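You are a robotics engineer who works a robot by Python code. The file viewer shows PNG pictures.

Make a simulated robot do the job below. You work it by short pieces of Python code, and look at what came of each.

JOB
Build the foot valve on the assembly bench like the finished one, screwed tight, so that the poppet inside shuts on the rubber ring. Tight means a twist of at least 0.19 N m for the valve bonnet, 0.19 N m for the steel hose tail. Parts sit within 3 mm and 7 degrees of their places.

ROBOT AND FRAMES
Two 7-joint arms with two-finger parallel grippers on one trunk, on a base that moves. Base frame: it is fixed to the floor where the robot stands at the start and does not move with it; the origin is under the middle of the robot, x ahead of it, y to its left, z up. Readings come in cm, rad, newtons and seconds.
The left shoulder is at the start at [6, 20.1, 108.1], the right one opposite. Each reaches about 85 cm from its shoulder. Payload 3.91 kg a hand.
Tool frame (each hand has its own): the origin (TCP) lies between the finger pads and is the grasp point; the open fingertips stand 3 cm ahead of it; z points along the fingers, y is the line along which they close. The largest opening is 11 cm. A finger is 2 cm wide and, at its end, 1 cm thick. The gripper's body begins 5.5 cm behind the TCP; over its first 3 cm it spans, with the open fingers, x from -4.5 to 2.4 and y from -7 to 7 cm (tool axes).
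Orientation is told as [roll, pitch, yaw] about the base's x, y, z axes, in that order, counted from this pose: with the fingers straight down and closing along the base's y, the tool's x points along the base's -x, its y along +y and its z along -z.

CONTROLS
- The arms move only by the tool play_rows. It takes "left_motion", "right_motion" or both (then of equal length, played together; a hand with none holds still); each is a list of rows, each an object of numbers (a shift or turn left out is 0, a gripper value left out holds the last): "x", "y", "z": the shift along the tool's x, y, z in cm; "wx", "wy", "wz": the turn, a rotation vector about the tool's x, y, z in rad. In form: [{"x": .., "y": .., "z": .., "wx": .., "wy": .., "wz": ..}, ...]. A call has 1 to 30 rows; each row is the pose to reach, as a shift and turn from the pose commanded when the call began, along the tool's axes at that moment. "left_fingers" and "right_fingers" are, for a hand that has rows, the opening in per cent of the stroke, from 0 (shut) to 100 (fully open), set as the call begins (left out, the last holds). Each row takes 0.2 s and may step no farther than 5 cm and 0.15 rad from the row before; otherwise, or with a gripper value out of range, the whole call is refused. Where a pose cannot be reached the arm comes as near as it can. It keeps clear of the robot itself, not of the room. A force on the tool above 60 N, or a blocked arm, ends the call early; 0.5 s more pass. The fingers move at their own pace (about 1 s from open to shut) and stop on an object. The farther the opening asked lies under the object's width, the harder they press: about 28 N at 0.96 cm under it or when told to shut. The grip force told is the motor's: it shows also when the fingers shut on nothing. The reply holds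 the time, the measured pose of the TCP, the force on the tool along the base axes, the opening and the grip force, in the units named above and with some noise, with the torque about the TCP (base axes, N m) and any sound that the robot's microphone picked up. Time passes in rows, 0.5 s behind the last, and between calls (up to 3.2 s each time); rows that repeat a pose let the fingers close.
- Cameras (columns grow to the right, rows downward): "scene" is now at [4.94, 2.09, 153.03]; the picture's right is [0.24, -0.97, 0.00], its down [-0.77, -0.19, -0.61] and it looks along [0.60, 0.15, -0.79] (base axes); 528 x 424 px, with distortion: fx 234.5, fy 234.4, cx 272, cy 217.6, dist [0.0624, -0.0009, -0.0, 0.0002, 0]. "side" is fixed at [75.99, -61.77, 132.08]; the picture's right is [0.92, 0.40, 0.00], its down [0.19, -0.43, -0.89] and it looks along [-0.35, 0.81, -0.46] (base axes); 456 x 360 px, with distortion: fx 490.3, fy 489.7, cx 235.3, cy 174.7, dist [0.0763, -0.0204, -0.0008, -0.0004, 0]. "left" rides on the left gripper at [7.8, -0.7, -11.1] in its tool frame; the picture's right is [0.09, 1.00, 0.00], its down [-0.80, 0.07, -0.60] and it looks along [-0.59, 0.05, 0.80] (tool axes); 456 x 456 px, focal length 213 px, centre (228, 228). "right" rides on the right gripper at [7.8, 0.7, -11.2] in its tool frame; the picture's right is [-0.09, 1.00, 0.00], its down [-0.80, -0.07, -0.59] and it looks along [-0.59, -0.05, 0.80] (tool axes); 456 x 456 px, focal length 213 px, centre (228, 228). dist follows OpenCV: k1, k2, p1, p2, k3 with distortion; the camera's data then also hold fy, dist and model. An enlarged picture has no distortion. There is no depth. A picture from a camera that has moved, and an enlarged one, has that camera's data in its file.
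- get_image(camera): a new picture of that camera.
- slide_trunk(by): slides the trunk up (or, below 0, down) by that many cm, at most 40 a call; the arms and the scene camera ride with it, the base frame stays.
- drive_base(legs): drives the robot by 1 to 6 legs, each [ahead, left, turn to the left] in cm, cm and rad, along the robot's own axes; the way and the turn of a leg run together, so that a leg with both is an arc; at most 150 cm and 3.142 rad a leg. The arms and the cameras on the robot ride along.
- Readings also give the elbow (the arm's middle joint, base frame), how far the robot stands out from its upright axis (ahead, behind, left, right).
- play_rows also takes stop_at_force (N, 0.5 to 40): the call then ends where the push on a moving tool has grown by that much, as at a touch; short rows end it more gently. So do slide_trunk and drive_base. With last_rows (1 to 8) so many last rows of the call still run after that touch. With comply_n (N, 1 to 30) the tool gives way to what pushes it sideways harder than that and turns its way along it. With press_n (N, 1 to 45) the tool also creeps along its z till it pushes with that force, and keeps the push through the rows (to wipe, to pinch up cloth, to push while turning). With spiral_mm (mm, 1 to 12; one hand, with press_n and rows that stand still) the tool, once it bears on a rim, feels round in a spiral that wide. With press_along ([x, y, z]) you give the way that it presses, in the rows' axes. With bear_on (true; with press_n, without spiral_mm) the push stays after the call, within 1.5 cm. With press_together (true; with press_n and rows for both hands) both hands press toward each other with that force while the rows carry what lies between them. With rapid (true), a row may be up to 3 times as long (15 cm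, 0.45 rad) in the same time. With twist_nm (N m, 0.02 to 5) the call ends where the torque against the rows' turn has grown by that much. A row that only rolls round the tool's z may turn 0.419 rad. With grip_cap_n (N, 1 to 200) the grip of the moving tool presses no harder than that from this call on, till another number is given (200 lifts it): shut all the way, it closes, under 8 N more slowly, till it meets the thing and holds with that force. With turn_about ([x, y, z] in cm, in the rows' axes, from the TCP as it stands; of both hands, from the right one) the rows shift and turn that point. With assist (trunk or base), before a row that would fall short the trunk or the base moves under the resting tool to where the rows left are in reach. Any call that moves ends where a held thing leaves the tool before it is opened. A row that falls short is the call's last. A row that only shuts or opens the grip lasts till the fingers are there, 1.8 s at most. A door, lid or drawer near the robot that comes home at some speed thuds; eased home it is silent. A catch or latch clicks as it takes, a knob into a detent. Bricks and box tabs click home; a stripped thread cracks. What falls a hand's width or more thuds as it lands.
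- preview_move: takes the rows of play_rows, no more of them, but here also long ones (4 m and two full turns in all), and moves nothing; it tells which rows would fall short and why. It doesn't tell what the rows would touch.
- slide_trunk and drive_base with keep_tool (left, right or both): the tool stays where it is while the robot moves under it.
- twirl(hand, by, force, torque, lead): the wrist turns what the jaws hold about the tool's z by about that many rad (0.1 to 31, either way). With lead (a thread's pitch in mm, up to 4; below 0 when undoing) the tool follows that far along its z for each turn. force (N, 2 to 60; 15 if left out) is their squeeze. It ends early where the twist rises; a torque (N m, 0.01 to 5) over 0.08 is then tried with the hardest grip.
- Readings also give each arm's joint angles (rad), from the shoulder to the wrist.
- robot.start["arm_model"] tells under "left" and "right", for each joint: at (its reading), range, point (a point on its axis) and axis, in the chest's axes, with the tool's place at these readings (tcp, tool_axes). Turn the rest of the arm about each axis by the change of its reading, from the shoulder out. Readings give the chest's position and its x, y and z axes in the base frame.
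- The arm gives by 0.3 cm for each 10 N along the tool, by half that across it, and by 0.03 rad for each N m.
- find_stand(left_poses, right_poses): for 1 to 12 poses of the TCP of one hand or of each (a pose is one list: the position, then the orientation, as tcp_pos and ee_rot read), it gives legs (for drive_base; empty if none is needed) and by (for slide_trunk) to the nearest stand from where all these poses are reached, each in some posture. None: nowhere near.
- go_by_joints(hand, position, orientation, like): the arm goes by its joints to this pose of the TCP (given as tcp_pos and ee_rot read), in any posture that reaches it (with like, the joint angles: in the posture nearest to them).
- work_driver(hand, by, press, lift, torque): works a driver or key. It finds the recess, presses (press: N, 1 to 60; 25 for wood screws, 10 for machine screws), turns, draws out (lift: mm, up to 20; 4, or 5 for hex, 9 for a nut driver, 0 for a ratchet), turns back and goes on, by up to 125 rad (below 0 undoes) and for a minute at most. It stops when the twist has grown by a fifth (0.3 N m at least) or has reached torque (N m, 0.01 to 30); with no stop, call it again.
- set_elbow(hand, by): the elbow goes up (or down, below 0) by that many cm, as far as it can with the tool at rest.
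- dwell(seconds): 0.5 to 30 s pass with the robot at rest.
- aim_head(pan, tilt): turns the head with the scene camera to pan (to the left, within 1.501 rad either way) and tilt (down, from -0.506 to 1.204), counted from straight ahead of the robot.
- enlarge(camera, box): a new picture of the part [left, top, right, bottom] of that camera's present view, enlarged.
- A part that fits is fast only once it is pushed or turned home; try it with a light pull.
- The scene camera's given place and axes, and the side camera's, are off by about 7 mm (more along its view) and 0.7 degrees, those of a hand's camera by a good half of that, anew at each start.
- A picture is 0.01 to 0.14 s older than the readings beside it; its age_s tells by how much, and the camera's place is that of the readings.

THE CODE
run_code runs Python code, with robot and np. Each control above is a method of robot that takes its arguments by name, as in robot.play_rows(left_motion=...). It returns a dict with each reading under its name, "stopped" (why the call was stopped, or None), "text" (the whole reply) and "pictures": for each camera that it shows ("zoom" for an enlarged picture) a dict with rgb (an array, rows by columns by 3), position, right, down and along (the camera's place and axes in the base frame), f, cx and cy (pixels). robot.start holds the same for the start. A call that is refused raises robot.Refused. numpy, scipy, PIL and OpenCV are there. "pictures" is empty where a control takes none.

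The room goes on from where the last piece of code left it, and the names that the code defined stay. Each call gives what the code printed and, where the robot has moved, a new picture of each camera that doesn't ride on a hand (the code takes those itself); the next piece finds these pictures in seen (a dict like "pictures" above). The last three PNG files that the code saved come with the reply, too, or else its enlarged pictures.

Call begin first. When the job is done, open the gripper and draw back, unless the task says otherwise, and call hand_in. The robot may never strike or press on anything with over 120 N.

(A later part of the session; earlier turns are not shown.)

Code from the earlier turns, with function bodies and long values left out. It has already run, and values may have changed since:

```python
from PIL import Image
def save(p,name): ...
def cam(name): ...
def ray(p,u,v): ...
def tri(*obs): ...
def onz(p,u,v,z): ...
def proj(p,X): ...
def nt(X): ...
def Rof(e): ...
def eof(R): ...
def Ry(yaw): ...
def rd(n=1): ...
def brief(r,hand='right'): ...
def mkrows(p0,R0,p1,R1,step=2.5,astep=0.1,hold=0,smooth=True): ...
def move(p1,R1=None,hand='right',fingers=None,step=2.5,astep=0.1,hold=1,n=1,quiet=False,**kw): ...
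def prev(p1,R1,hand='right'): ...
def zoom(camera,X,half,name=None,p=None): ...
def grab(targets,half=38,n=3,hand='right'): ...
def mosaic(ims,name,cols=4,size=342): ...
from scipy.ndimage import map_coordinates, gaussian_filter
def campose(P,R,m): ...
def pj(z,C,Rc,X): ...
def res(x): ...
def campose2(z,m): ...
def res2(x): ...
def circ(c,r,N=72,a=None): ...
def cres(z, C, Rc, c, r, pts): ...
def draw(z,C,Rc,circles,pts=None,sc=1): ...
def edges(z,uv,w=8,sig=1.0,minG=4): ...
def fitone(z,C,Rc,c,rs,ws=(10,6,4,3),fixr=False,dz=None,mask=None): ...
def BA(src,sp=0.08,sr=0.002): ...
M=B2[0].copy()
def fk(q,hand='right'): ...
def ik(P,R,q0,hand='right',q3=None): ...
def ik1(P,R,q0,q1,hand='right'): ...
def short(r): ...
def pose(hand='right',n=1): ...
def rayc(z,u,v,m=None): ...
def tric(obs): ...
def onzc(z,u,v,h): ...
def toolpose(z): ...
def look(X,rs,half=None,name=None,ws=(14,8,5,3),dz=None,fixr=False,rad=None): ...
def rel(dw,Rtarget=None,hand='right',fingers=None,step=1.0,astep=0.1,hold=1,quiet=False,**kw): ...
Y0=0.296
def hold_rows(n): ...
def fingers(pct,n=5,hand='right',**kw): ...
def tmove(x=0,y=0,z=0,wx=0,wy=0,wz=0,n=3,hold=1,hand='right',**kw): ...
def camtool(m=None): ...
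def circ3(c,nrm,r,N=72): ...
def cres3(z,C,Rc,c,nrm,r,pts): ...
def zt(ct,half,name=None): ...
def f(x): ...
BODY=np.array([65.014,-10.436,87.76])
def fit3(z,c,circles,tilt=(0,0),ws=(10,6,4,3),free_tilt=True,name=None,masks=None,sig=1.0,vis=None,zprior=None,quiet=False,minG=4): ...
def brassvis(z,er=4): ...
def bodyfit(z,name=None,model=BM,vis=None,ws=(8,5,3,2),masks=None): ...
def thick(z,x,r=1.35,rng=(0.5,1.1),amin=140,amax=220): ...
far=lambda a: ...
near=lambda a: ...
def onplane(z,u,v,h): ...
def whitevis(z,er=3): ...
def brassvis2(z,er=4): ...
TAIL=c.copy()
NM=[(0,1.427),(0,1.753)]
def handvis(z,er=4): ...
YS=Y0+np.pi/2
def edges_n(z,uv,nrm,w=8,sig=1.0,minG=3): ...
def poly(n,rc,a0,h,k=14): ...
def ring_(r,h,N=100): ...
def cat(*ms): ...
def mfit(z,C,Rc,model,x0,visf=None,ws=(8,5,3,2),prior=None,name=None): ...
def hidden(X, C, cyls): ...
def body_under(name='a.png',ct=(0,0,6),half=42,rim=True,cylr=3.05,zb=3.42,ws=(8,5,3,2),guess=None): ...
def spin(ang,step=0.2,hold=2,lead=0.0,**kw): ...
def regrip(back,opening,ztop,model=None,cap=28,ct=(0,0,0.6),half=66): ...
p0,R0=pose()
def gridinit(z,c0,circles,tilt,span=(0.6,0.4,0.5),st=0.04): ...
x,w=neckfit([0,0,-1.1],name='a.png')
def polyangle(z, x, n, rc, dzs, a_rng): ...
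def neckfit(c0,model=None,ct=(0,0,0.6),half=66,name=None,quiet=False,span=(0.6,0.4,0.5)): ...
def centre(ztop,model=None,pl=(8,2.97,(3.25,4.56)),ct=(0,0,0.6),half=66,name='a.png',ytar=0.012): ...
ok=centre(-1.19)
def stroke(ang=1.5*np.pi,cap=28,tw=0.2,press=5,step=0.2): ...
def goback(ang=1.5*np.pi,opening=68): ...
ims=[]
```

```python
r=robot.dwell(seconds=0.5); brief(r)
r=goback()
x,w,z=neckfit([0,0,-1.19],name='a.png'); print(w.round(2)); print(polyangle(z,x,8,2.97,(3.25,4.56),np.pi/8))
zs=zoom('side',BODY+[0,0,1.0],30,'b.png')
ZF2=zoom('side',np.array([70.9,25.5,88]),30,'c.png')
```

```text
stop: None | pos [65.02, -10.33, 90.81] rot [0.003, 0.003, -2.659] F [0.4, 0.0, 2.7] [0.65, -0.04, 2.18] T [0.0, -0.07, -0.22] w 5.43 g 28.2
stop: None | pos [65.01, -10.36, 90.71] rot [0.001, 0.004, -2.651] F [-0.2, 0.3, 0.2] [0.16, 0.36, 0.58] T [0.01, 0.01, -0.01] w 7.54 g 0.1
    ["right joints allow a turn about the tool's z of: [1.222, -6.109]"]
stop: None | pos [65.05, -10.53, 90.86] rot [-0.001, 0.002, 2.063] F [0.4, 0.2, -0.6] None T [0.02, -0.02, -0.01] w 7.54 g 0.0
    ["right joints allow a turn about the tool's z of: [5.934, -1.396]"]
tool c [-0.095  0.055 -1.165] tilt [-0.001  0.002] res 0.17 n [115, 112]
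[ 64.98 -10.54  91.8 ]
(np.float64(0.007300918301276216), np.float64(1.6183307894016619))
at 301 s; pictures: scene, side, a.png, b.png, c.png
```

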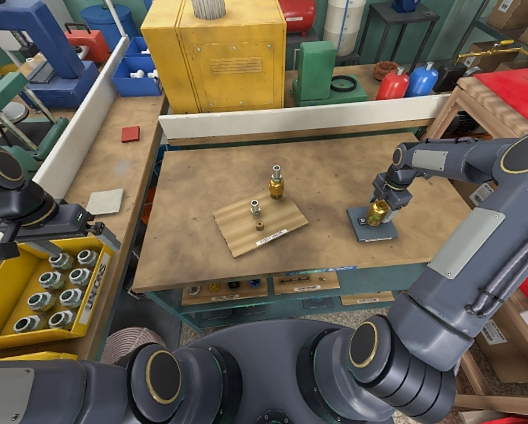

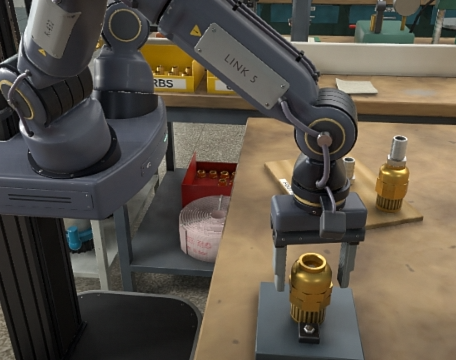

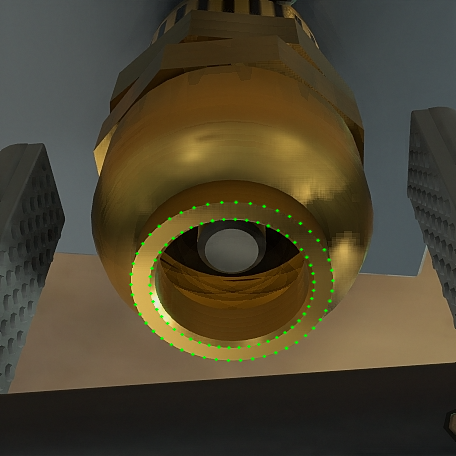

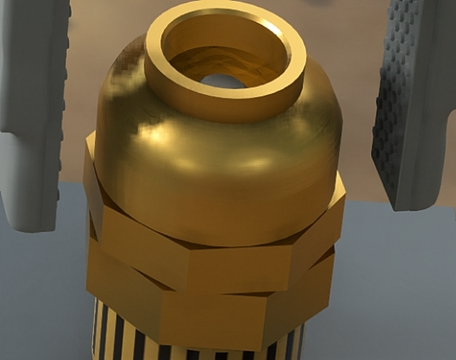

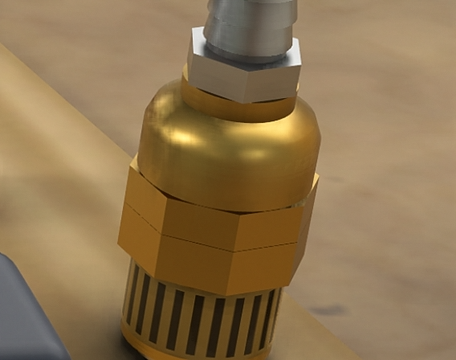

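```python
def tq(n=4):
    T=[];F=[]
    for i in range(n):
        r=robot.dwell(seconds=0.5); T.append(r['right_wrist_torque']); F.append(r['right_mean force'])
    return np.mean(T,0),np.mean(F,0),r
ok=centre(-1.17); print(ok)
T0z=tq(6)[0]; print('zero',T0z.round(3))
r=fingers(0,n=7,grip_cap_n=28)
def tighten(target,step=0.015,maxn=30):
    T,F,r=tq(); y0=r['right_ee_rot'][2]; print('start',T.round(2),F.round(1),y0)
    for i in range(maxn):
        r=robot.play_rows(right_motion=[dict(wz=step)]*2)
        extra=[l for l in r['text'].split('\n') if not any(l.startswith(k) for k in ('clock','left_','right','trunk','robot x','stands','chest','head'))]
        T,F,r=tq(3); print(i,'Tz',round(T[2]-T0z[2],3),'Txy',T[:2].round(2),'F',F.round(1),'turned',round(y0-r['right_ee_rot'][2],3),'w',r['right_width'],extra)
        if T[2]-T0z[2]>=target or extra: break
tighten(0.36)
```

```text
tool c [-0.095  0.055 -1.165] tilt [-0.001  0.002] res 0.18 n [118, 117]
   top world [ 64.98 -10.54  91.8 ] flat angle 0.007 1.59
stop: None | pos [64.94, -10.44, 90.73] rot [-0.002, 0.001, 2.058] F [-0.8, 0.0, -0.2] [-0.59, -0.26, 0.1] T [-0.03, 0.0, 0.04] w 7.54 g 0.1
    ["right joints allow a turn about the tool's z of: [5.934, -1.396]"]
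tool c [ 0.034 -0.022 -1.157] tilt [0.002 0.001] res 0.17 n [116, 119]
   top world [ 64.97 -10.47  91.94] flat angle -0.005 1.59
True
zero [ 0.005  0.005 -0.007]
stop: None | pos [64.96, -10.43, 90.71] rot [-0.002, 0.0, 2.058] F [0.7, -0.1, 0.3] [0.06, 0.36, 0.12] T [-0.01, 0.03, 0.02] w 5.42 g 28.5
    ["right joints allow a turn about the tool's z of: [5.934, -1.396]"]
start [ 0.01 -0.04 -0.01] [-0.   0.7 -0. ] 2.058
0 Tz 0.287 Txy [ 0.   -0.01] F [ 2.8  0.7 -0.2] turned 0.009 w 5.42 []
1 Tz 0.257 Txy [ 0.01 -0.03] F [0.6 0.1 2.2] turned 0.026 w 5.42 []
2 Tz 0.253 Txy [ 0.05 -0.08] F [0.4 0.2 0.1] turned 0.037 w 5.42 []
3 Tz 0.263 Txy [0.01 0.  ] F [0.2 0.4 0. ] turned 0.056 w 5.42 []
4 Tz 0.293 Txy [-0.03 -0.12] F [ 0.1  0.3 -0.1] turned 0.068 w 5.42 []
5 Tz 0.317 Txy [ 0.02 -0.14] F [0.4 0.3 0.2] turned 0.084 w 5.42 []
6 Tz 0.337 Txy [0.01 0.02] F [0.1 0.1 0.1] turned 0.096 w 5.42 []
7 Tz 0.343 Txy [ 0.04 -0.06] F [0.1 0.3 0.3] turned 0.113 w 5.42 []
8 Tz 0.353 Txy [-0.03  0.03] F [3.4 0.8 0.2] turned 0.13 w 5.42 []
9 Tz 0.34 Txy [0.01 0.  ] F [ 3.6  0.8 -0.1] turned 0.144 w 5.42 []
10 Tz 0.347 Txy [-0.01 -0.03] F [ 1.6 -2.1 -0. ] turned 0.155 w 5.42 []
11 Tz 0.367 Txy [ 0.02 -0.02] F [ 1.4 -2.4 -0.2] turned 0.172 w 5.42 []
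at 333 s; pictures: scene, side, a.png
```

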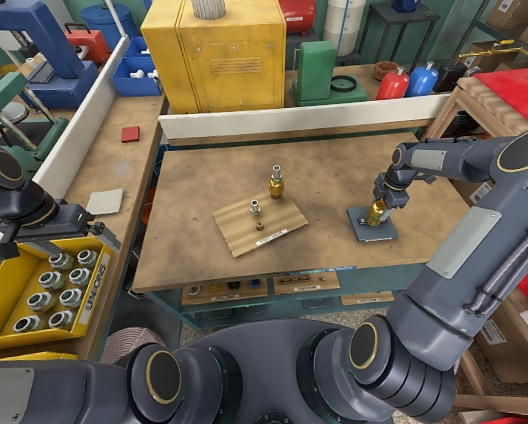

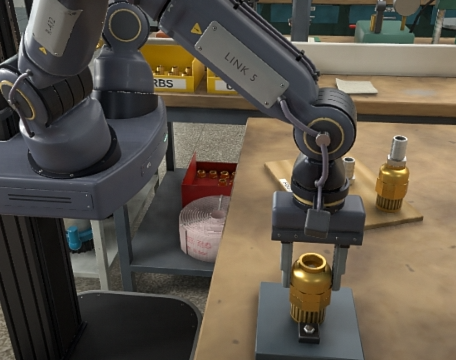

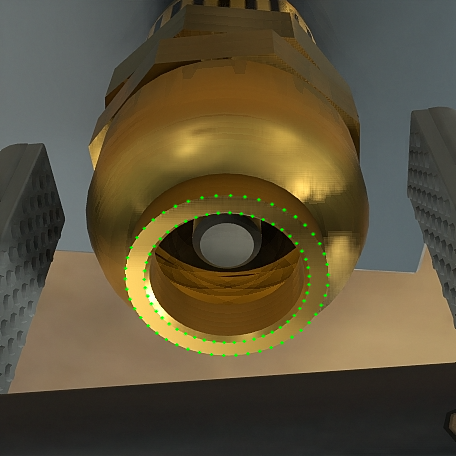

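```python
r=fingers(68,n=5)
r=tmove(z=-0.3,n=1)
x,w,z=neckfit([0,0,-0.9]); print(w.round(2)); print(polyangle(z,x,8,2.97,(3.25,4.56),np.pi/8))
r=tmove(z=-7,n=7)
zs=zoom('side',BODY+[0,0,1.5],34,'b.png')
r=move([BODY[0],BODY[1],104],Ry(Y0),fingers=48)
r=move([54,14,104],Ry(Y0))
YT=np.radians(-16)
r=move([TAIL[0]-2,TAIL[1],104],Ry(YT))
r=move([TAIL[0],TAIL[1],92],Ry(YT),step=1.2,stop_at_force=8); print(r['right_joint angles'])
TM=[(0,0.947),(0,1.202)]
x,w,z=neckfit([0,0,4.95],TM,ct=(0,0,7),half=40,name='a.png'); print(w.round(2)); print(polyangle(z,x,6,1.845,(3.95,),np.pi/6))
zs=zoom('side',TAIL+[0,0,-2],30,'c.png')
```

```text
stop: None | pos [64.91, -10.29, 90.72] rot [-0.002, -0.001, 1.877] F [0.4, -0.7, 0.5] [0.54, -0.62, -0.24] T [-0.03, -0.01, 0.02] w 7.51 g 0.0
    ["right joints allow a turn about the tool's z of: [5.76, -1.571]"]
stop: None | pos [64.96, -10.27, 91.13] rot [-0.002, -0.001, 1.877] F [0.6, 0.7, -0.2] None T [0.0, 0.0, -0.01] w 7.51 g 0.0
    ["right joints allow a turn about the tool's z of: [5.76, -1.571]"]
tool c [ 0.065 -0.019 -0.865] tilt [0.004 0.001] res 0.15 n [120, 119]
[ 64.87 -10.43  91.88]
(np.float64(-0.02069908169872381), np.float64(1.4601648724573615))
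stop: None | pos [64.86, -10.28, 98.06] rot [-0.002, -0.001, 1.877] F [0.0, -0.2, 0.6] None T [0.01, 0.04, 0.0] w 7.51 g 0.0
    ["right joints allow a turn about the tool's z of: [5.76, -1.396]"]
stop: None | pos [65.13, -10.33, 104.03] rot [-0.004, 0.003, 0.29] F [-0.5, 0.0, -0.1] None T [-0.02, -0.02, -0.01] w 5.35 g 0.0
    ["right joints allow a turn about the tool's z of: [4.014, -2.967]"]
stop: None | pos [53.76, 13.85, 103.88] rot [-0.003, -0.002, 0.299] F [0.7, -0.3, 0.6] None T [0.0, -0.02, 0.0] w 5.35 g 0.1
    ["right joints allow a turn about the tool's z of: [3.665, -4.014]"]
stop: None | pos [59.73, 31.8, 104.08] rot [0.005, -0.004, -0.281] F [-0.5, 0.1, 0.6] None T [-0.02, 0.02, -0.02] w 5.35 g 0.1
    ["right joints allow a turn about the tool's z of: [2.269, -4.363]"]
stop: None | pos [61.49, 31.81, 92.03] rot [-0.001, -0.001, -0.282] F [-0.7, 0.1, 0.3] None T [-0.01, -0.01, -0.04] w 5.35 g 0.0
    ["right joints allow a turn about the tool's z of: [2.443, -4.363]"]
[-0.442, 1.114, -0.124, 1.068, -0.237, 1.105, 1.077]
tool c [0.049 0.089 4.94 ] tilt [ 0.001 -0.001] res 0.14 n [116, 120]
[61.5  31.84 87.02]
(np.float64(-0.007598775598298357), np.float64(2.5589994891062573))
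at 354 s; pictures: scene, side, b.png, a.png, c.png
```

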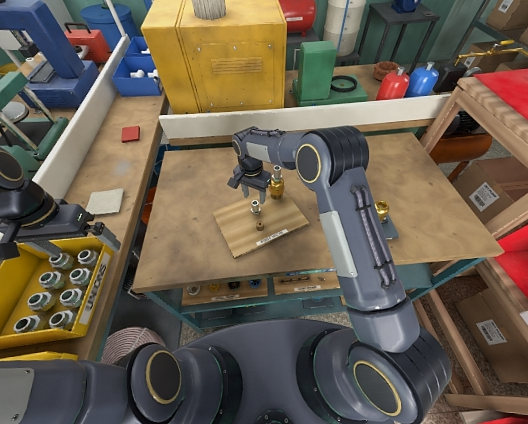

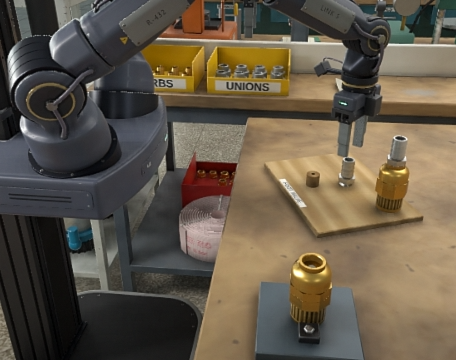

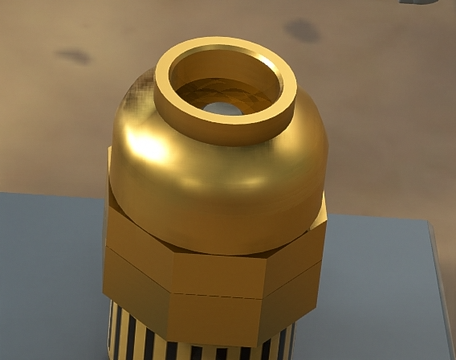

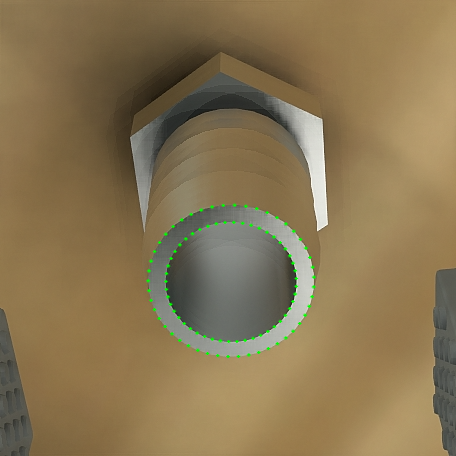

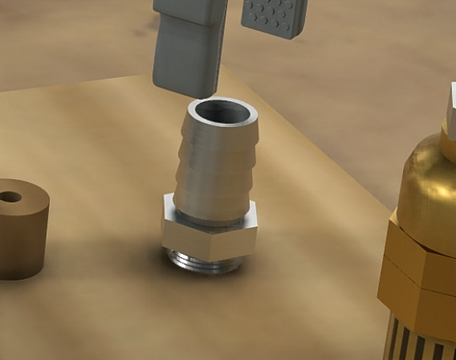

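```python
def hgt(z,x,u,v,r):
    hs=np.arange(2,7,0.01); e=[abs(np.linalg.norm(onplane(z,u,v,x[2]+h)[:2]-x[:2])-r) for h in hs]; return hs[np.argmin(e)].round(2)
print('hex top',hgt(z,x,220.5,72,1.845),'hex bottom',hgt(z,x,221.5,52,1.845),'board',87.03-81.28)
r=tmove(x=x[0],y=x[1]-0.012,z=4.0,wz=-0.007,n=10,stop_at_force=4)
x,w,z=neckfit([0,0,0.95],TM,ct=(0,0,3),half=50,name='a.png'); print(w.round(2)); print(polyangle(z,x,6,1.845,(3.95,),np.pi/6))
print('hex top',[pj(z,*camtool(),x[:3]+[1.845,0,h]).round(1) for h in (3.95,5.0)])
```

```text
hex top 3.93 hex bottom 5.03 board 5.75
stop: None | pos [61.52, 31.94, 88.07] rot [-0.001, 0.0, -0.272] F [0.4, 0.0, 0.0] None T [-0.01, 0.02, -0.02] w 5.35 g 0.1
    ["right joints allow a turn about the tool's z of: [2.443, -4.363]"]
tool c [-0.034 -0.032  0.889] tilt [-0.     0.001] res 0.15 n [116, 120]
[61.56 31.7  87.03]
(np.float64(0.004401224401701653), np.float64(2.5752034118098943))
hex top [array([218.6,  81.2]), array([219.4,  59.4])]
at 356 s; pictures: scene, side, a.png
```

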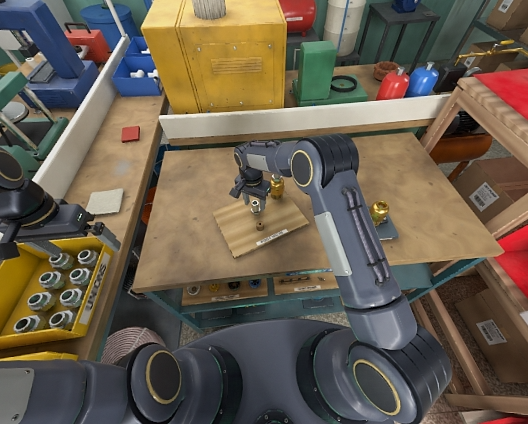

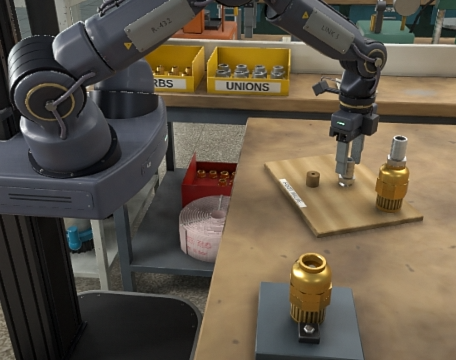

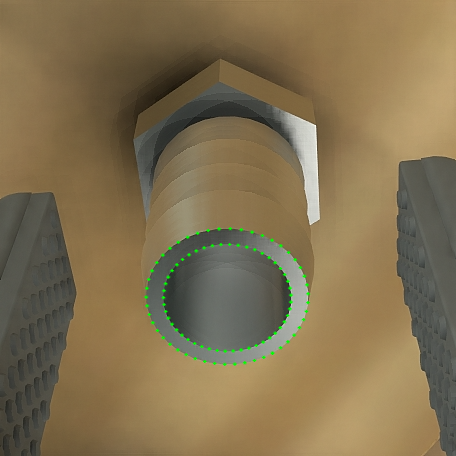

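```python
r=tmove(x=x[0],y=x[1]-0.012,z=x[2]+1.82,n=8,stop_at_force=4)
TP=dict(model=TM,pl=(6,1.845,(3.93,5.03)),ct=(0,0,0.3),half=56)
ok=centre(-1.82,**TP); print(ok)
zs=zoom('side',TAIL+[0,0,-2],30,'c.png')
if ok:
    r=fingers(0,n=8,grip_cap_n=28)
    z=zt((0,0,0.3),56); xt,im=fit3(z,[0,0,-1.82],TM,ws=(6,4,3,2),name='b.png')
```

```text
stop: None | pos [61.49, 31.92, 85.37] rot [-0.002, 0.0, -0.272] F [0.0, 0.6, 0.5] None T [-0.04, -0.02, 0.03] w 5.35 g 0.2
    ["right joints allow a turn about the tool's z of: [2.443, -4.363]"]
tool c [ 0.007  0.022 -1.789] tilt [-0.001 -0.001] res 0.19 n [109, 120]
   top world [61.5  31.91 87.12] flat angle 0.004 2.82
True
stop: None | pos [61.54, 31.91, 85.38] rot [-0.006, 0.003, -0.272] F [-0.4, -0.9, 0.1] [-0.27, -0.05, -0.1] T [-0.01, 0.02, -0.04] w 3.14 g 27.9
    ["right joints allow a turn about the tool's z of: [2.443, -4.363]"]
tool c [ 0.067  0.003 -1.789] tilt [-0.001  0.003] res 0.23 n [109, 117]
at 361 s; pictures: scene, side, a.png, c.png, b.png
```

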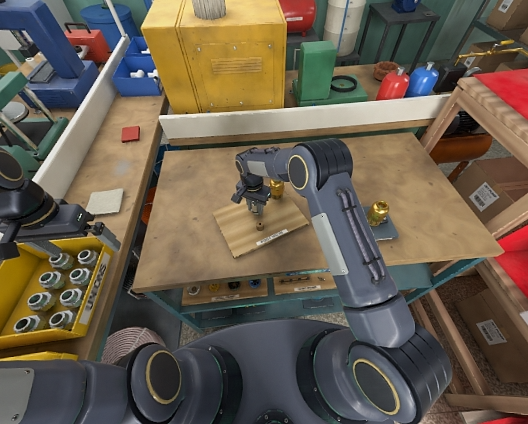

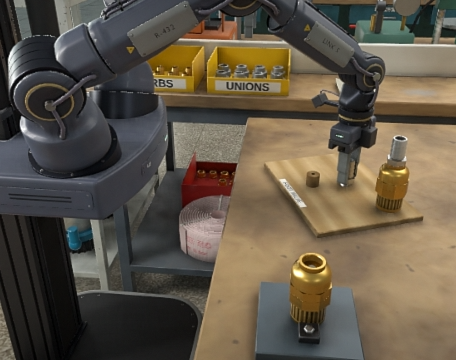

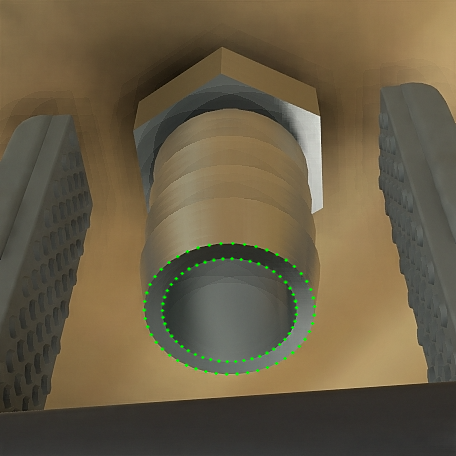

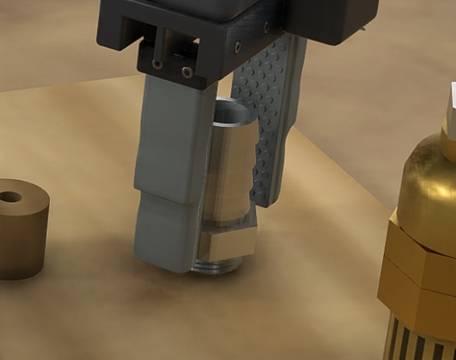

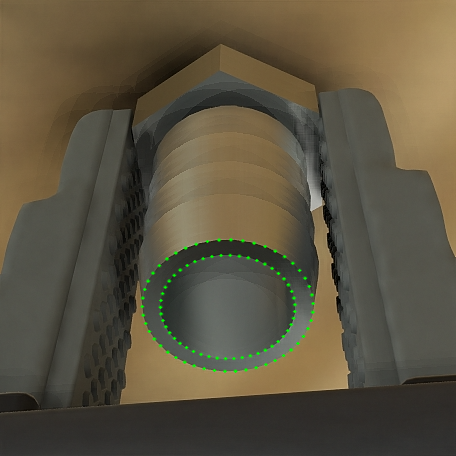

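```python
r=tmove(z=-3,n=6,stop_at_force=10)
z=zt((0,0,0.3),56); xt,im=fit3(z,xt[:3],TM,ws=(6,4,3,2))
r=move([60.5,32,105],Ry(YT),step=2)
r=move([54,14,106],Ry(Y0),step=2)
r=move([BODY[0],BODY[1],106],Ry(YS),step=2)
r=move([BODY[0],BODY[1]+0.08,99.5],Ry(YS),step=1)
z=zt((0,0,0.3),56); xt,im=fit3(z,xt[:3],TM,ws=(6,4,3,2),name='b.png')
NECK=np.array([64.97,-10.46,91.85])
def neck_under(name='a.png',ct=(0,0,6),half=40,ws=(8,5,3,2),inner=True):
    z=zt(ct,half); C,Rc=campose2(z,M); P,R=toolpose(z)
    X0,T0_=cat(ring_(1.753,0),ring_(1.427,0)) if inner else ring_(1.753,0)
    fy=R[:,1]
    cyl=[(P[:2],1.95,P[2]-3.3,P[2]-2.0),(P[:2],1.45,P[2]-4.0,P[2]+1.9),((P+fy*2.2)[:2],1.2,P[2]-3,P[2]+3),((P-fy*2.2)[:2],1.2,P[2]-3,P[2]+3)]
    vis=lambda X,uv: ~hidden(X,C,cyl)
    best=None
    for dx in (-0.15,0,0.15):
      for dy in (-0.15,0,0.15):
        try: o=mfit(z,C,Rc,lambda x:(X0+x,T0_),NECK+[dx,dy,0],visf=vis,prior=lambda y:[(y[2]-NECK[2])/0.1*0.7],ws=ws)
        except Exception as e: continue
        if o[2]>8 and (best is None or o[1]<best[1]): best=o
    x,m,n,im=best; Image.fromarray(im).save(name)
    t=R.T@(x-P); print('neck world',x.round(2),'tool',t.round(3),'res',m.round(2),n,'| rot',eof(R).round(3),'camTCP',P.round(2)); return t
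t=neck_under(ct=(0,0,7))
zs=zoom('side',NECK+[0,0,2],36,'c.png')
```

```text
stop: None | pos [61.57, 31.96, 88.36] rot [-0.006, 0.003, -0.272] F [0.9, 0.7, -1.4] None T [-0.03, -0.01, 0.01] w 3.14 g 28.7
    ["right joints allow a turn about the tool's z of: [2.443, -4.363]"]
tool c [ 0.064  0.003 -1.785] tilt [-0.002  0.002] res 0.19 n [111, 115]
stop: None | pos [60.48, 32.02, 105.07] rot [0.001, 0.006, -0.281] F [0.2, 0.2, -1.4] None T [0.0, 0.02, 0.01] w 3.14 g 28.5
    ["right joints allow a turn about the tool's z of: [2.269, -4.363]"]
stop: None | pos [54.14, 13.8, 105.86] rot [0.002, -0.006, 0.293] F [-0.1, -0.2, -1.3] None T [-0.01, -0.01, 0.01] w 3.14 g 28.0
    ["right joints allow a turn about the tool's z of: [3.665, -3.665]"]
stop: None | pos [65.04, -10.27, 105.94] rot [0.001, 0.002, 1.871] F [0.6, -0.8, -2.0] None T [-0.02, -0.02, -0.05] w 3.14 g 28.2
    ["right joints allow a turn about the tool's z of: [5.585, -1.396]"]
stop: None | pos [64.83, -10.37, 99.53] rot [0.001, 0.002, 1.871] F [-0.4, -0.2, -0.9] None T [-0.01, -0.04, 0.02] w 3.14 g 28.1
    ["right joints allow a turn about the tool's z of: [5.585, -1.396]"]
tool c [ 0.066  0.003 -1.791] tilt [-0.001  0.003] res 0.14 n [118, 115]
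neck world [ 64.98 -10.32  92.03] tool [-0.012 -0.013  7.673] res 0.22 108 | rot [0.001 0.002 1.87 ] camTCP [ 64.97 -10.32  99.7 ]
at 375 s; pictures: scene, side, b.png, a.png, c.png
```

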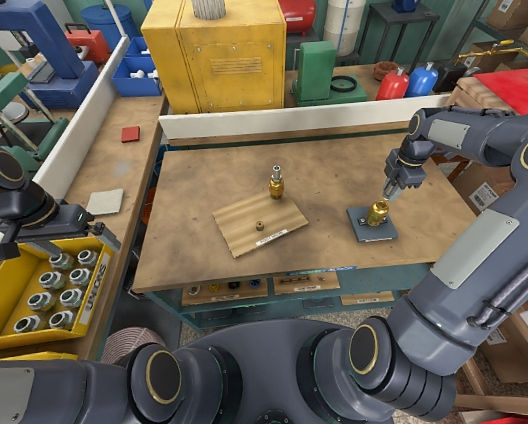

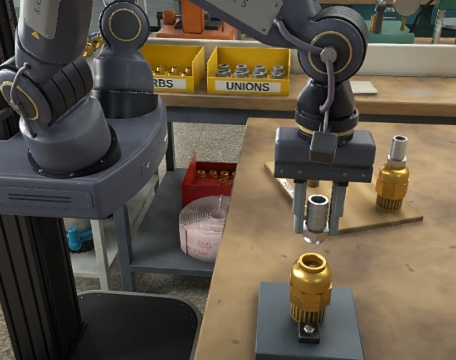

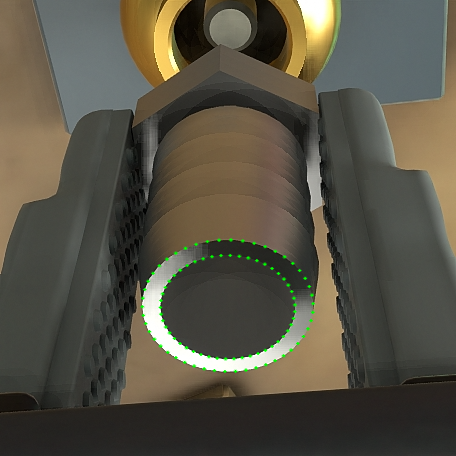

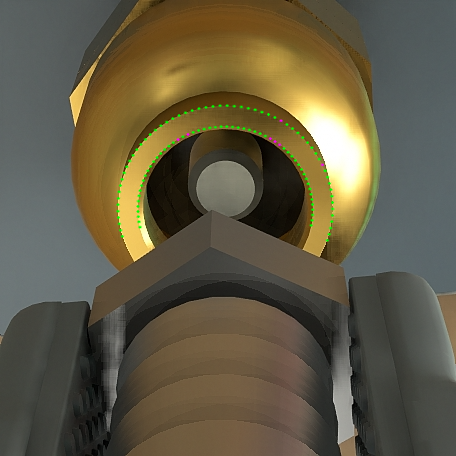

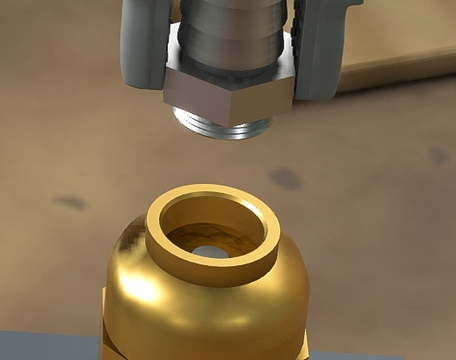

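```python
r=tmove(x=t[0]-0.06,y=t[1]-0.012,z=t[2]-3.96-0.5,n=8,stop_at_force=3)
t=neck_under(ct=(0,0,4.3),half=38,ws=(6,4,3,2),inner=False)
zs=zoom('side',NECK+[0,0,0.5],30,'c.png')
```

```text
stop: None | pos [64.89, -10.34, 96.27] rot [0.001, 0.002, 1.871] F [-0.7, 0.5, -1.5] None T [0.0, 0.06, 0.0] w 3.14 g 28.3
    ["right joints allow a turn about the tool's z of: [5.585, -1.396]"]
neck world [ 64.98 -10.5   91.17] tool [ 0.019 -0.025  5.205] res 0.13 44 | rot [-0.003  0.003  1.868] camTCP [ 64.93 -10.48  96.37]
at 377 s; pictures: scene, side, a.png, c.png
```

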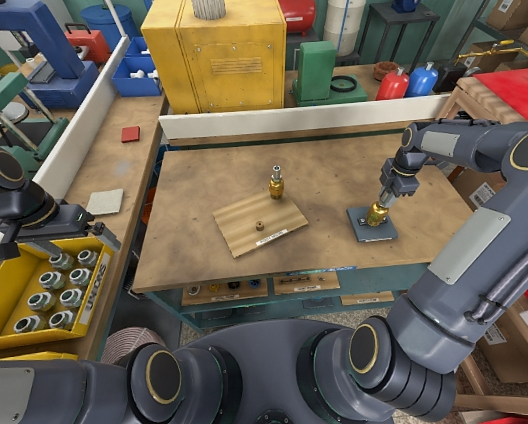

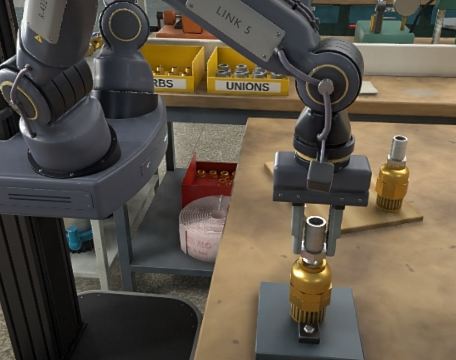

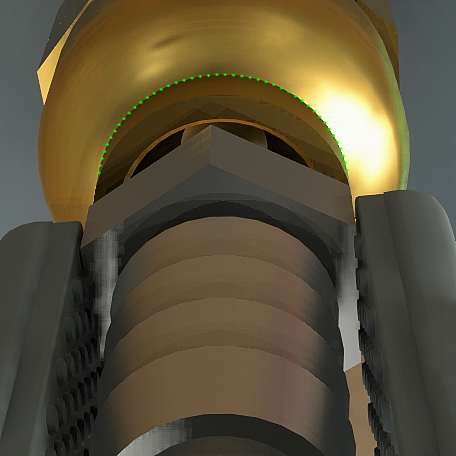

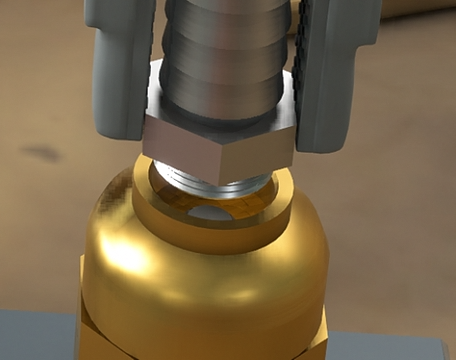

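```python
r=tmove(x=-0.04,y=-0.03,z=0.1,n=1)
r=tmove(z=1.0,n=16,stop_at_force=4)
z=zt((0,0,0.3),56); xt2,im=fit3(z,xt[:3],TM,ws=(6,4,3,2),name='b.png')
T,F,r=tq(3); print(T.round(2),F.round(1))
zs=zoom('side',NECK+[0,0,0.5],30,'c.png')
```

```text
stop: None | pos [65.08, -10.37, 96.19] rot [0.001, 0.002, 1.871] F [0.4, 0.0, -1.4] None T [0.01, 0.0, 0.01] w 3.14 g 28.0
    ["right joints allow a turn about the tool's z of: [5.585, -1.396]"]
stop: stopped in row 14 (right hand): the force on the tool changed by as much as was asked; the commanded pose now lies on the row's line, as far along as the tool got | pos [65.07, -10.26, 95.66] rot [0.001, 0.002, 1.871] F [-0.5, 0.2, 0.1] None T [0.02, -0.02, -0.01] w 3.14 g 28.3
    ["right joints allow a turn about the tool's z of: [5.585, -1.396]", "stopped in row 14 (right hand): the force on the tool changed by as much as was asked; the commanded pose now lies on the row's line, as far along as the tool got"]
tool c [ 0.069  0.015 -1.779] tilt [-0.001 -0.001] res 0.13 n [118, 114]
[0.02 0.   0.01] [ 0.3  0.1 -0.5]
at 383 s; pictures: scene, side, b.png, c.png
```

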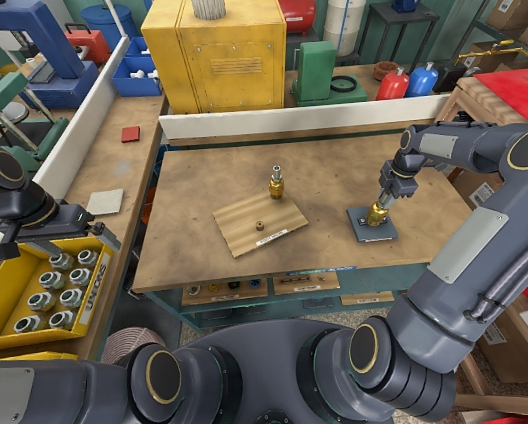

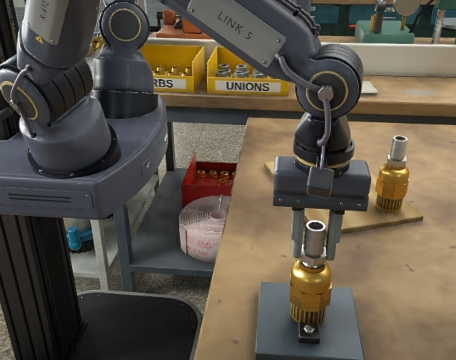

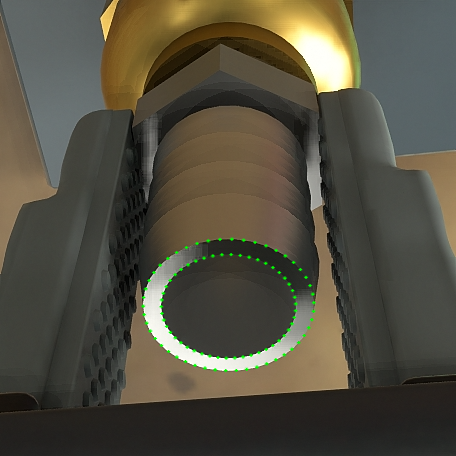

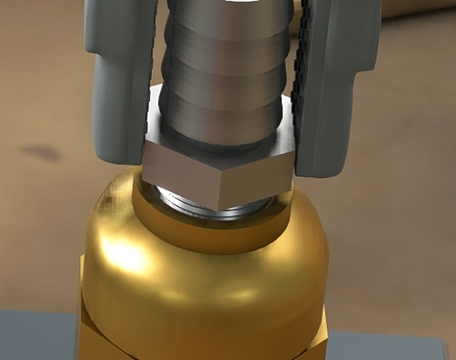

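```python
NECK=np.array([64.97,-10.46,91.15])
t=neck_under(ct=(0,0,4.3),half=38,ws=(6,4,3,2),inner=False)
```

```text
neck world [ 65.14 -10.55  91.22] tool [0.033 0.013 4.546] res 0.12 39 | rot [-0.003  0.001  1.87 ] camTCP [ 65.13 -10.51  95.76]
at 383 s; pictures: a.png
```

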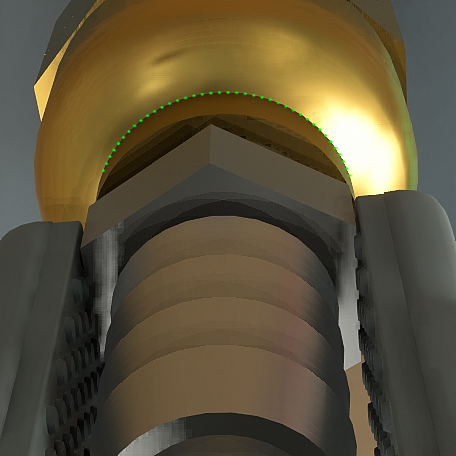

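```python
r=robot.play_rows(right_motion=hold_rows(6),press_n=6); brief(r)
r=spin(np.pi/3,step=0.1,press_n=6,twist_nm=0.15)
z=zt((0,0,0.3),56); xt2,im=fit3(z,xt[:3],TM,ws=(6,4,3,2),name='b.png')
if not r['stopped']:
    r=spin(np.pi,step=0.15,press_n=6,twist_nm=0.15)
    z=zt((0,0,0.3),56); xt2,im=fit3(z,xt[:3],TM,ws=(6,4,3,2),name='b.png')
zs=zoom('side',NECK+[0,0,1.2],30,'c.png')
```

```text
stop: None | pos [65.07, -10.26, 95.66] rot [0.001, 0.002, 1.871] F [-1.7, -0.5, 4.8] [-2.26, -0.24, 3.76] T [0.03, 0.06, -0.01] w 3.14 g 27.9
    ["right joints allow a turn about the tool's z of: [5.585, -1.396]"]
stop: None | pos [65.1, -10.26, 95.63] rot [0.0, 0.002, 0.825] F [-2.2, -1.1, 3.4] [-1.81, -0.72, 5.44] T [0.04, -0.02, 0.02] w 3.14 g 27.6
    ["right joints allow a turn about the tool's z of: [4.538, -2.443]"]
tool c [ 0.065  0.015 -1.774] tilt [-0.002 -0.   ] res 0.12 n [113, 120]
stop: None | pos [64.93, -10.29, 95.51] rot [0.0, 0.001, -2.324] F [-3.1, -3.3, 3.7] [-3.86, -3.03, 4.49] T [0.04, -0.07, -0.01] w 3.14 g 28.1
    ["right joints allow a turn about the tool's z of: [1.396, -5.585]"]
tool c [ 0.06   0.015 -1.769] tilt [-0.002 -0.   ] res 0.1 n [120, 120]
at 392 s; pictures: scene, side, b.png, c.png
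```

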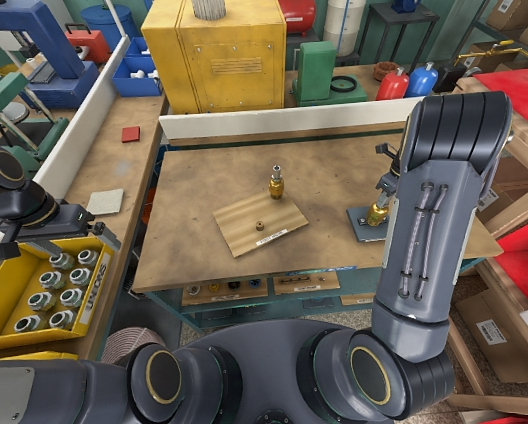

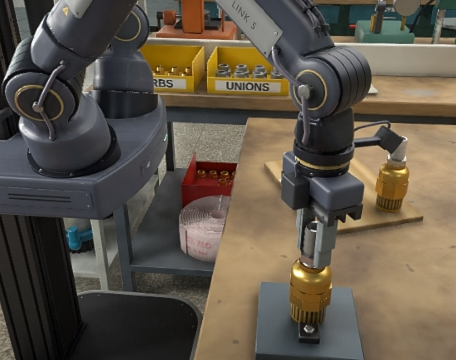

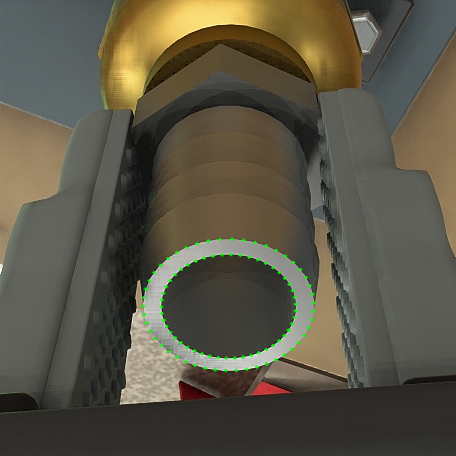

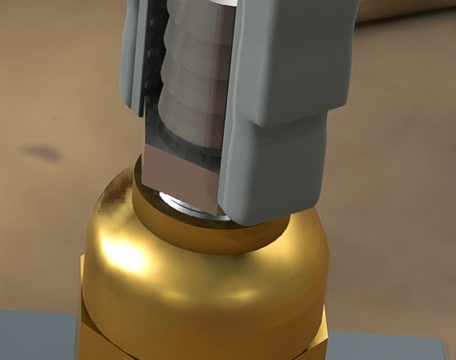

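```python
r=tmove(z=-0.35,n=7,stop_at_force=8)
T,F,r=tq(2); print('pull',F.round(1),r['right_tcp_pos'])
caught=F[2]<-3
if caught:
    r=goback(4*np.pi/3,50)
    ok=centre(-1.8,**TP); print(ok)
    zs=zoom('side',NECK+[0,0,1.2],30,'c.png')
```

```text
stop: None | pos [64.93, -10.29, 95.51] rot [0.0, 0.001, -2.324] F [-1.0, -2.4, -3.5] None T [0.0, -0.13, 0.02] w 3.14 g 27.4
    ["right joints allow a turn about the tool's z of: [1.396, -5.585]"]
pull [-1.9 -2.4 -2.9] [64.93, -10.29, 95.51]
at 394 s; pictures: scene, side
```

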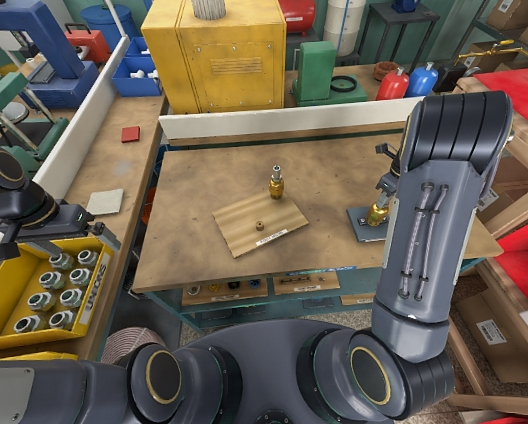

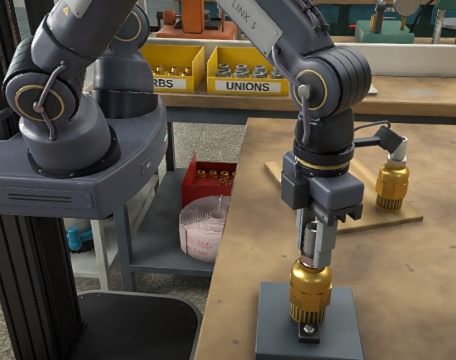

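```python
ims=[]
for k in range(3):
    r=goback(4*np.pi/3,52)
    ok=centre(-1.8,**TP)
    ims.append(zoom('side',NECK+[0,0,1.2],30))
    if not ok: print('not centred'); break
    r=stroke(4*np.pi/3,tw=0.15,step=0.16)
    if r['stopped']: break
ims.append(zoom('side',NECK+[0,0,1.2],30))
mosaic(ims,'b.png',cols=2,size=456)
```

```text
stop: None | pos [65.06, -10.11, 95.69] rot [0.0, -0.001, -2.324] F [-0.1, 0.7, 0.1] [-0.2, -0.63, -0.67] T [0.02, 0.0, 0.02] w 5.74 g 0.0
    ["right joints allow a turn about the tool's z of: [1.396, -5.585]"]
stop: None | pos [65.09, -10.17, 95.65] rot [0.005, -0.001, 1.867] F [0.3, 0.7, 0.5] None T [-0.02, 0.04, -0.05] w 5.74 g 0.1
    ["right joints allow a turn about the tool's z of: [5.585, -1.396]"]
tool c [ 0.084  0.098 -1.734] tilt [ 0.001 -0.004] res 0.12 n [119, 120]
   top world [ 65.01 -10.41  97.35] flat angle 0.0 2.81
stop: None | pos [64.98, -10.52, 95.53] rot [-0.004, -0.002, 1.868] F [-0.6, 0.6, 0.2] [0.06, 0.06, -0.25] T [-0.01, 0.02, 0.02] w 5.74 g 0.0
    ["right joints allow a turn about the tool's z of: [5.76, -1.396]"]
tool c [-0.021 -0.06  -1.799] tilt [0.001 0.003] res 0.12 n [119, 120]
   top world [ 65.   -10.51  97.34] flat angle 0.012 2.61
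stop: None | pos [64.86, -10.3, 95.67] rot [-0.002, 0.0, 1.854] F [-0.3, -0.6, 0.0] [-0.02, -0.03, -0.16] T [0.01, 0.0, 0.02] w 5.74 g 0.1
    ["right joints allow a turn about the tool's z of: [5.585, -1.396]"]
tool c [ 0.029  0.024 -1.741] tilt [0.003 0.004] res 0.14 n [118, 120]
   top world [ 64.96 -10.37  97.33] flat angle -0.008 2.65
stop: None | pos [64.85, -10.31, 95.65] rot [0.0, 0.0, 1.854] F [1.5, 1.1, -0.3] [-0.16, 0.19, -0.03] T [0.01, -0.02, 0.06] w 3.15 g 28.2
    ["right joints allow a turn about the tool's z of: [5.585, -1.396]"]
stop: None | pos [64.99, -10.35, 95.45] rot [-0.001, -0.001, -2.338] F [-0.8, -0.3, 2.5] [-0.33, -0.24, 5.19] T [0.03, -0.03, 0.02] w 3.15 g 28.3
    ["right joints allow a turn about the tool's z of: [1.396, -5.76]"]
stop: None | pos [65.02, -10.36, 95.37] rot [-0.001, -0.002, -2.338] F [0.7, -0.2, 0.5] [-0.03, -0.11, 0.84] T [0.0, 0.03, -0.01] w 5.72 g 0.0
    ["right joints allow a turn about the tool's z of: [1.396, -5.76]"]
stop: None | pos [64.93, -10.31, 95.33] rot [-0.001, -0.002, 1.855] F [0.2, -0.4, -0.1] None T [0.01, 0.0, 0.03] w 5.72 g 0.0
    ["right joints allow a turn about the tool's z of: [5.585, -1.571]"]
tool c [ 0.001 -0.009 -1.933] tilt [-0. -0.] res 0.14 n [118, 120]
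   top world [ 65.06 -10.54  97.18] flat angle -0.004 2.6
stop: None | pos [65.01, -10.35, 95.27] rot [0.001, -0.003, 1.855] F [-0.1, 0.4, 0.9] [0.03, 0.22, 0.08] T [0.0, -0.02, 0.0] w 5.72 g 0.1
    ["right joints allow a turn about the tool's z of: [5.585, -1.396]"]
tool c [ 0.011  0.109 -1.812] tilt [0.001 0.   ] res 0.13 n [119, 120]
   top world [ 64.97 -10.42  97.17] flat angle -0.004 2.55
stop: None | pos [65.02, -10.38, 95.54] rot [0.0, -0.002, 1.862] F [-0.1, 0.1, 0.6] [0.03, 0.39, -0.28] T [0.04, -0.01, 0.01] w 5.72 g 0.0
    ["right joints allow a turn about the tool's z of: [5.585, -1.396]"]
tool c [ 0.004  0.    -1.797] tilt [ 0.001 -0.   ] res 0.13 n [118, 120]
   top world [ 64.96 -10.4   97.2 ] flat angle 0.0 2.61
stop: None | pos [65.02, -10.41, 95.41] rot [-0.001, -0.001, 1.862] F [1.9, 1.1, -0.2] [1.07, 0.25, -0.13] T [-0.03, 0.09, -0.01] w 3.16 g 28.4
    ["right joints allow a turn about the tool's z of: [5.585, -1.396]"]
stop: None | pos [64.98, -10.37, 95.28] rot [0.0, -0.001, -2.332] F [2.7, 1.1, 4.8] [2.03, 1.32, 5.87] T [0.02, 0.1, 0.04] w 3.16 g 28.2
    ["right joints allow a turn about the tool's z of: [1.396, -5.76]"]
stop: None | pos [65.03, -10.37, 95.28] rot [-0.002, -0.001, -2.332] F [-0.7, -0.1, 0.9] [0.26, 0.31, 0.44] T [0.03, 0.02, -0.02] w 5.74 g 0.0
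    ["right joints allow a turn about the tool's z of: [1.396, -5.76]"]
stop: None | pos [64.87, -10.43, 95.13] rot [0.001, -0.002, 1.86] F [-0.4, 0.5, 0.4] None T [-0.03, 0.01, -0.05] w 5.74 g 0.0
    ["right joints allow a turn about the tool's z of: [5.585, -1.571]"]
tool c [-0.013 -0.016 -2.081] tilt [ 0.001 -0.003] res 0.14 n [118, 120]
   top world [ 64.95 -10.43  97.27] flat angle 0.004 2.4
stop: None | pos [64.88, -10.32, 95.34] rot [-0.001, -0.002, 1.858] F [0.5, 0.3, 0.2] [-0.05, 0.39, 0.03] T [0.0, -0.01, -0.03] w 5.74 g 0.0
    ["right joints allow a turn about the tool's z of: [5.585, -1.571]"]
tool c [ 0.037 -0.024 -1.801] tilt [ 0.002 -0.002] res 0.13 n [119, 120]
   top world [ 64.97 -10.55  97.01] flat angle -0.004 2.52
stop: None | pos [64.91, -10.33, 95.37] rot [-0.005, -0.001, 1.858] F [2.0, 1.4, 2.6] [1.31, 0.57, 1.58] T [0.04, -0.03, 0.0] w 3.14 g 28.2
    ["right joints allow a turn about the tool's z of: [5.585, -1.571]"]
stop: None | pos [64.92, -10.27, 95.16] rot [0.005, 0.0, -2.328] F [3.6, 0.5, 6.7] [2.78, 0.97, 4.07] T [0.06, 0.02, 0.02] w 3.14 g 27.8
    ["right joints allow a turn about the tool's z of: [1.396, -5.76]"]
at 437 s; pictures: scene, side, a.png, b.png
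```

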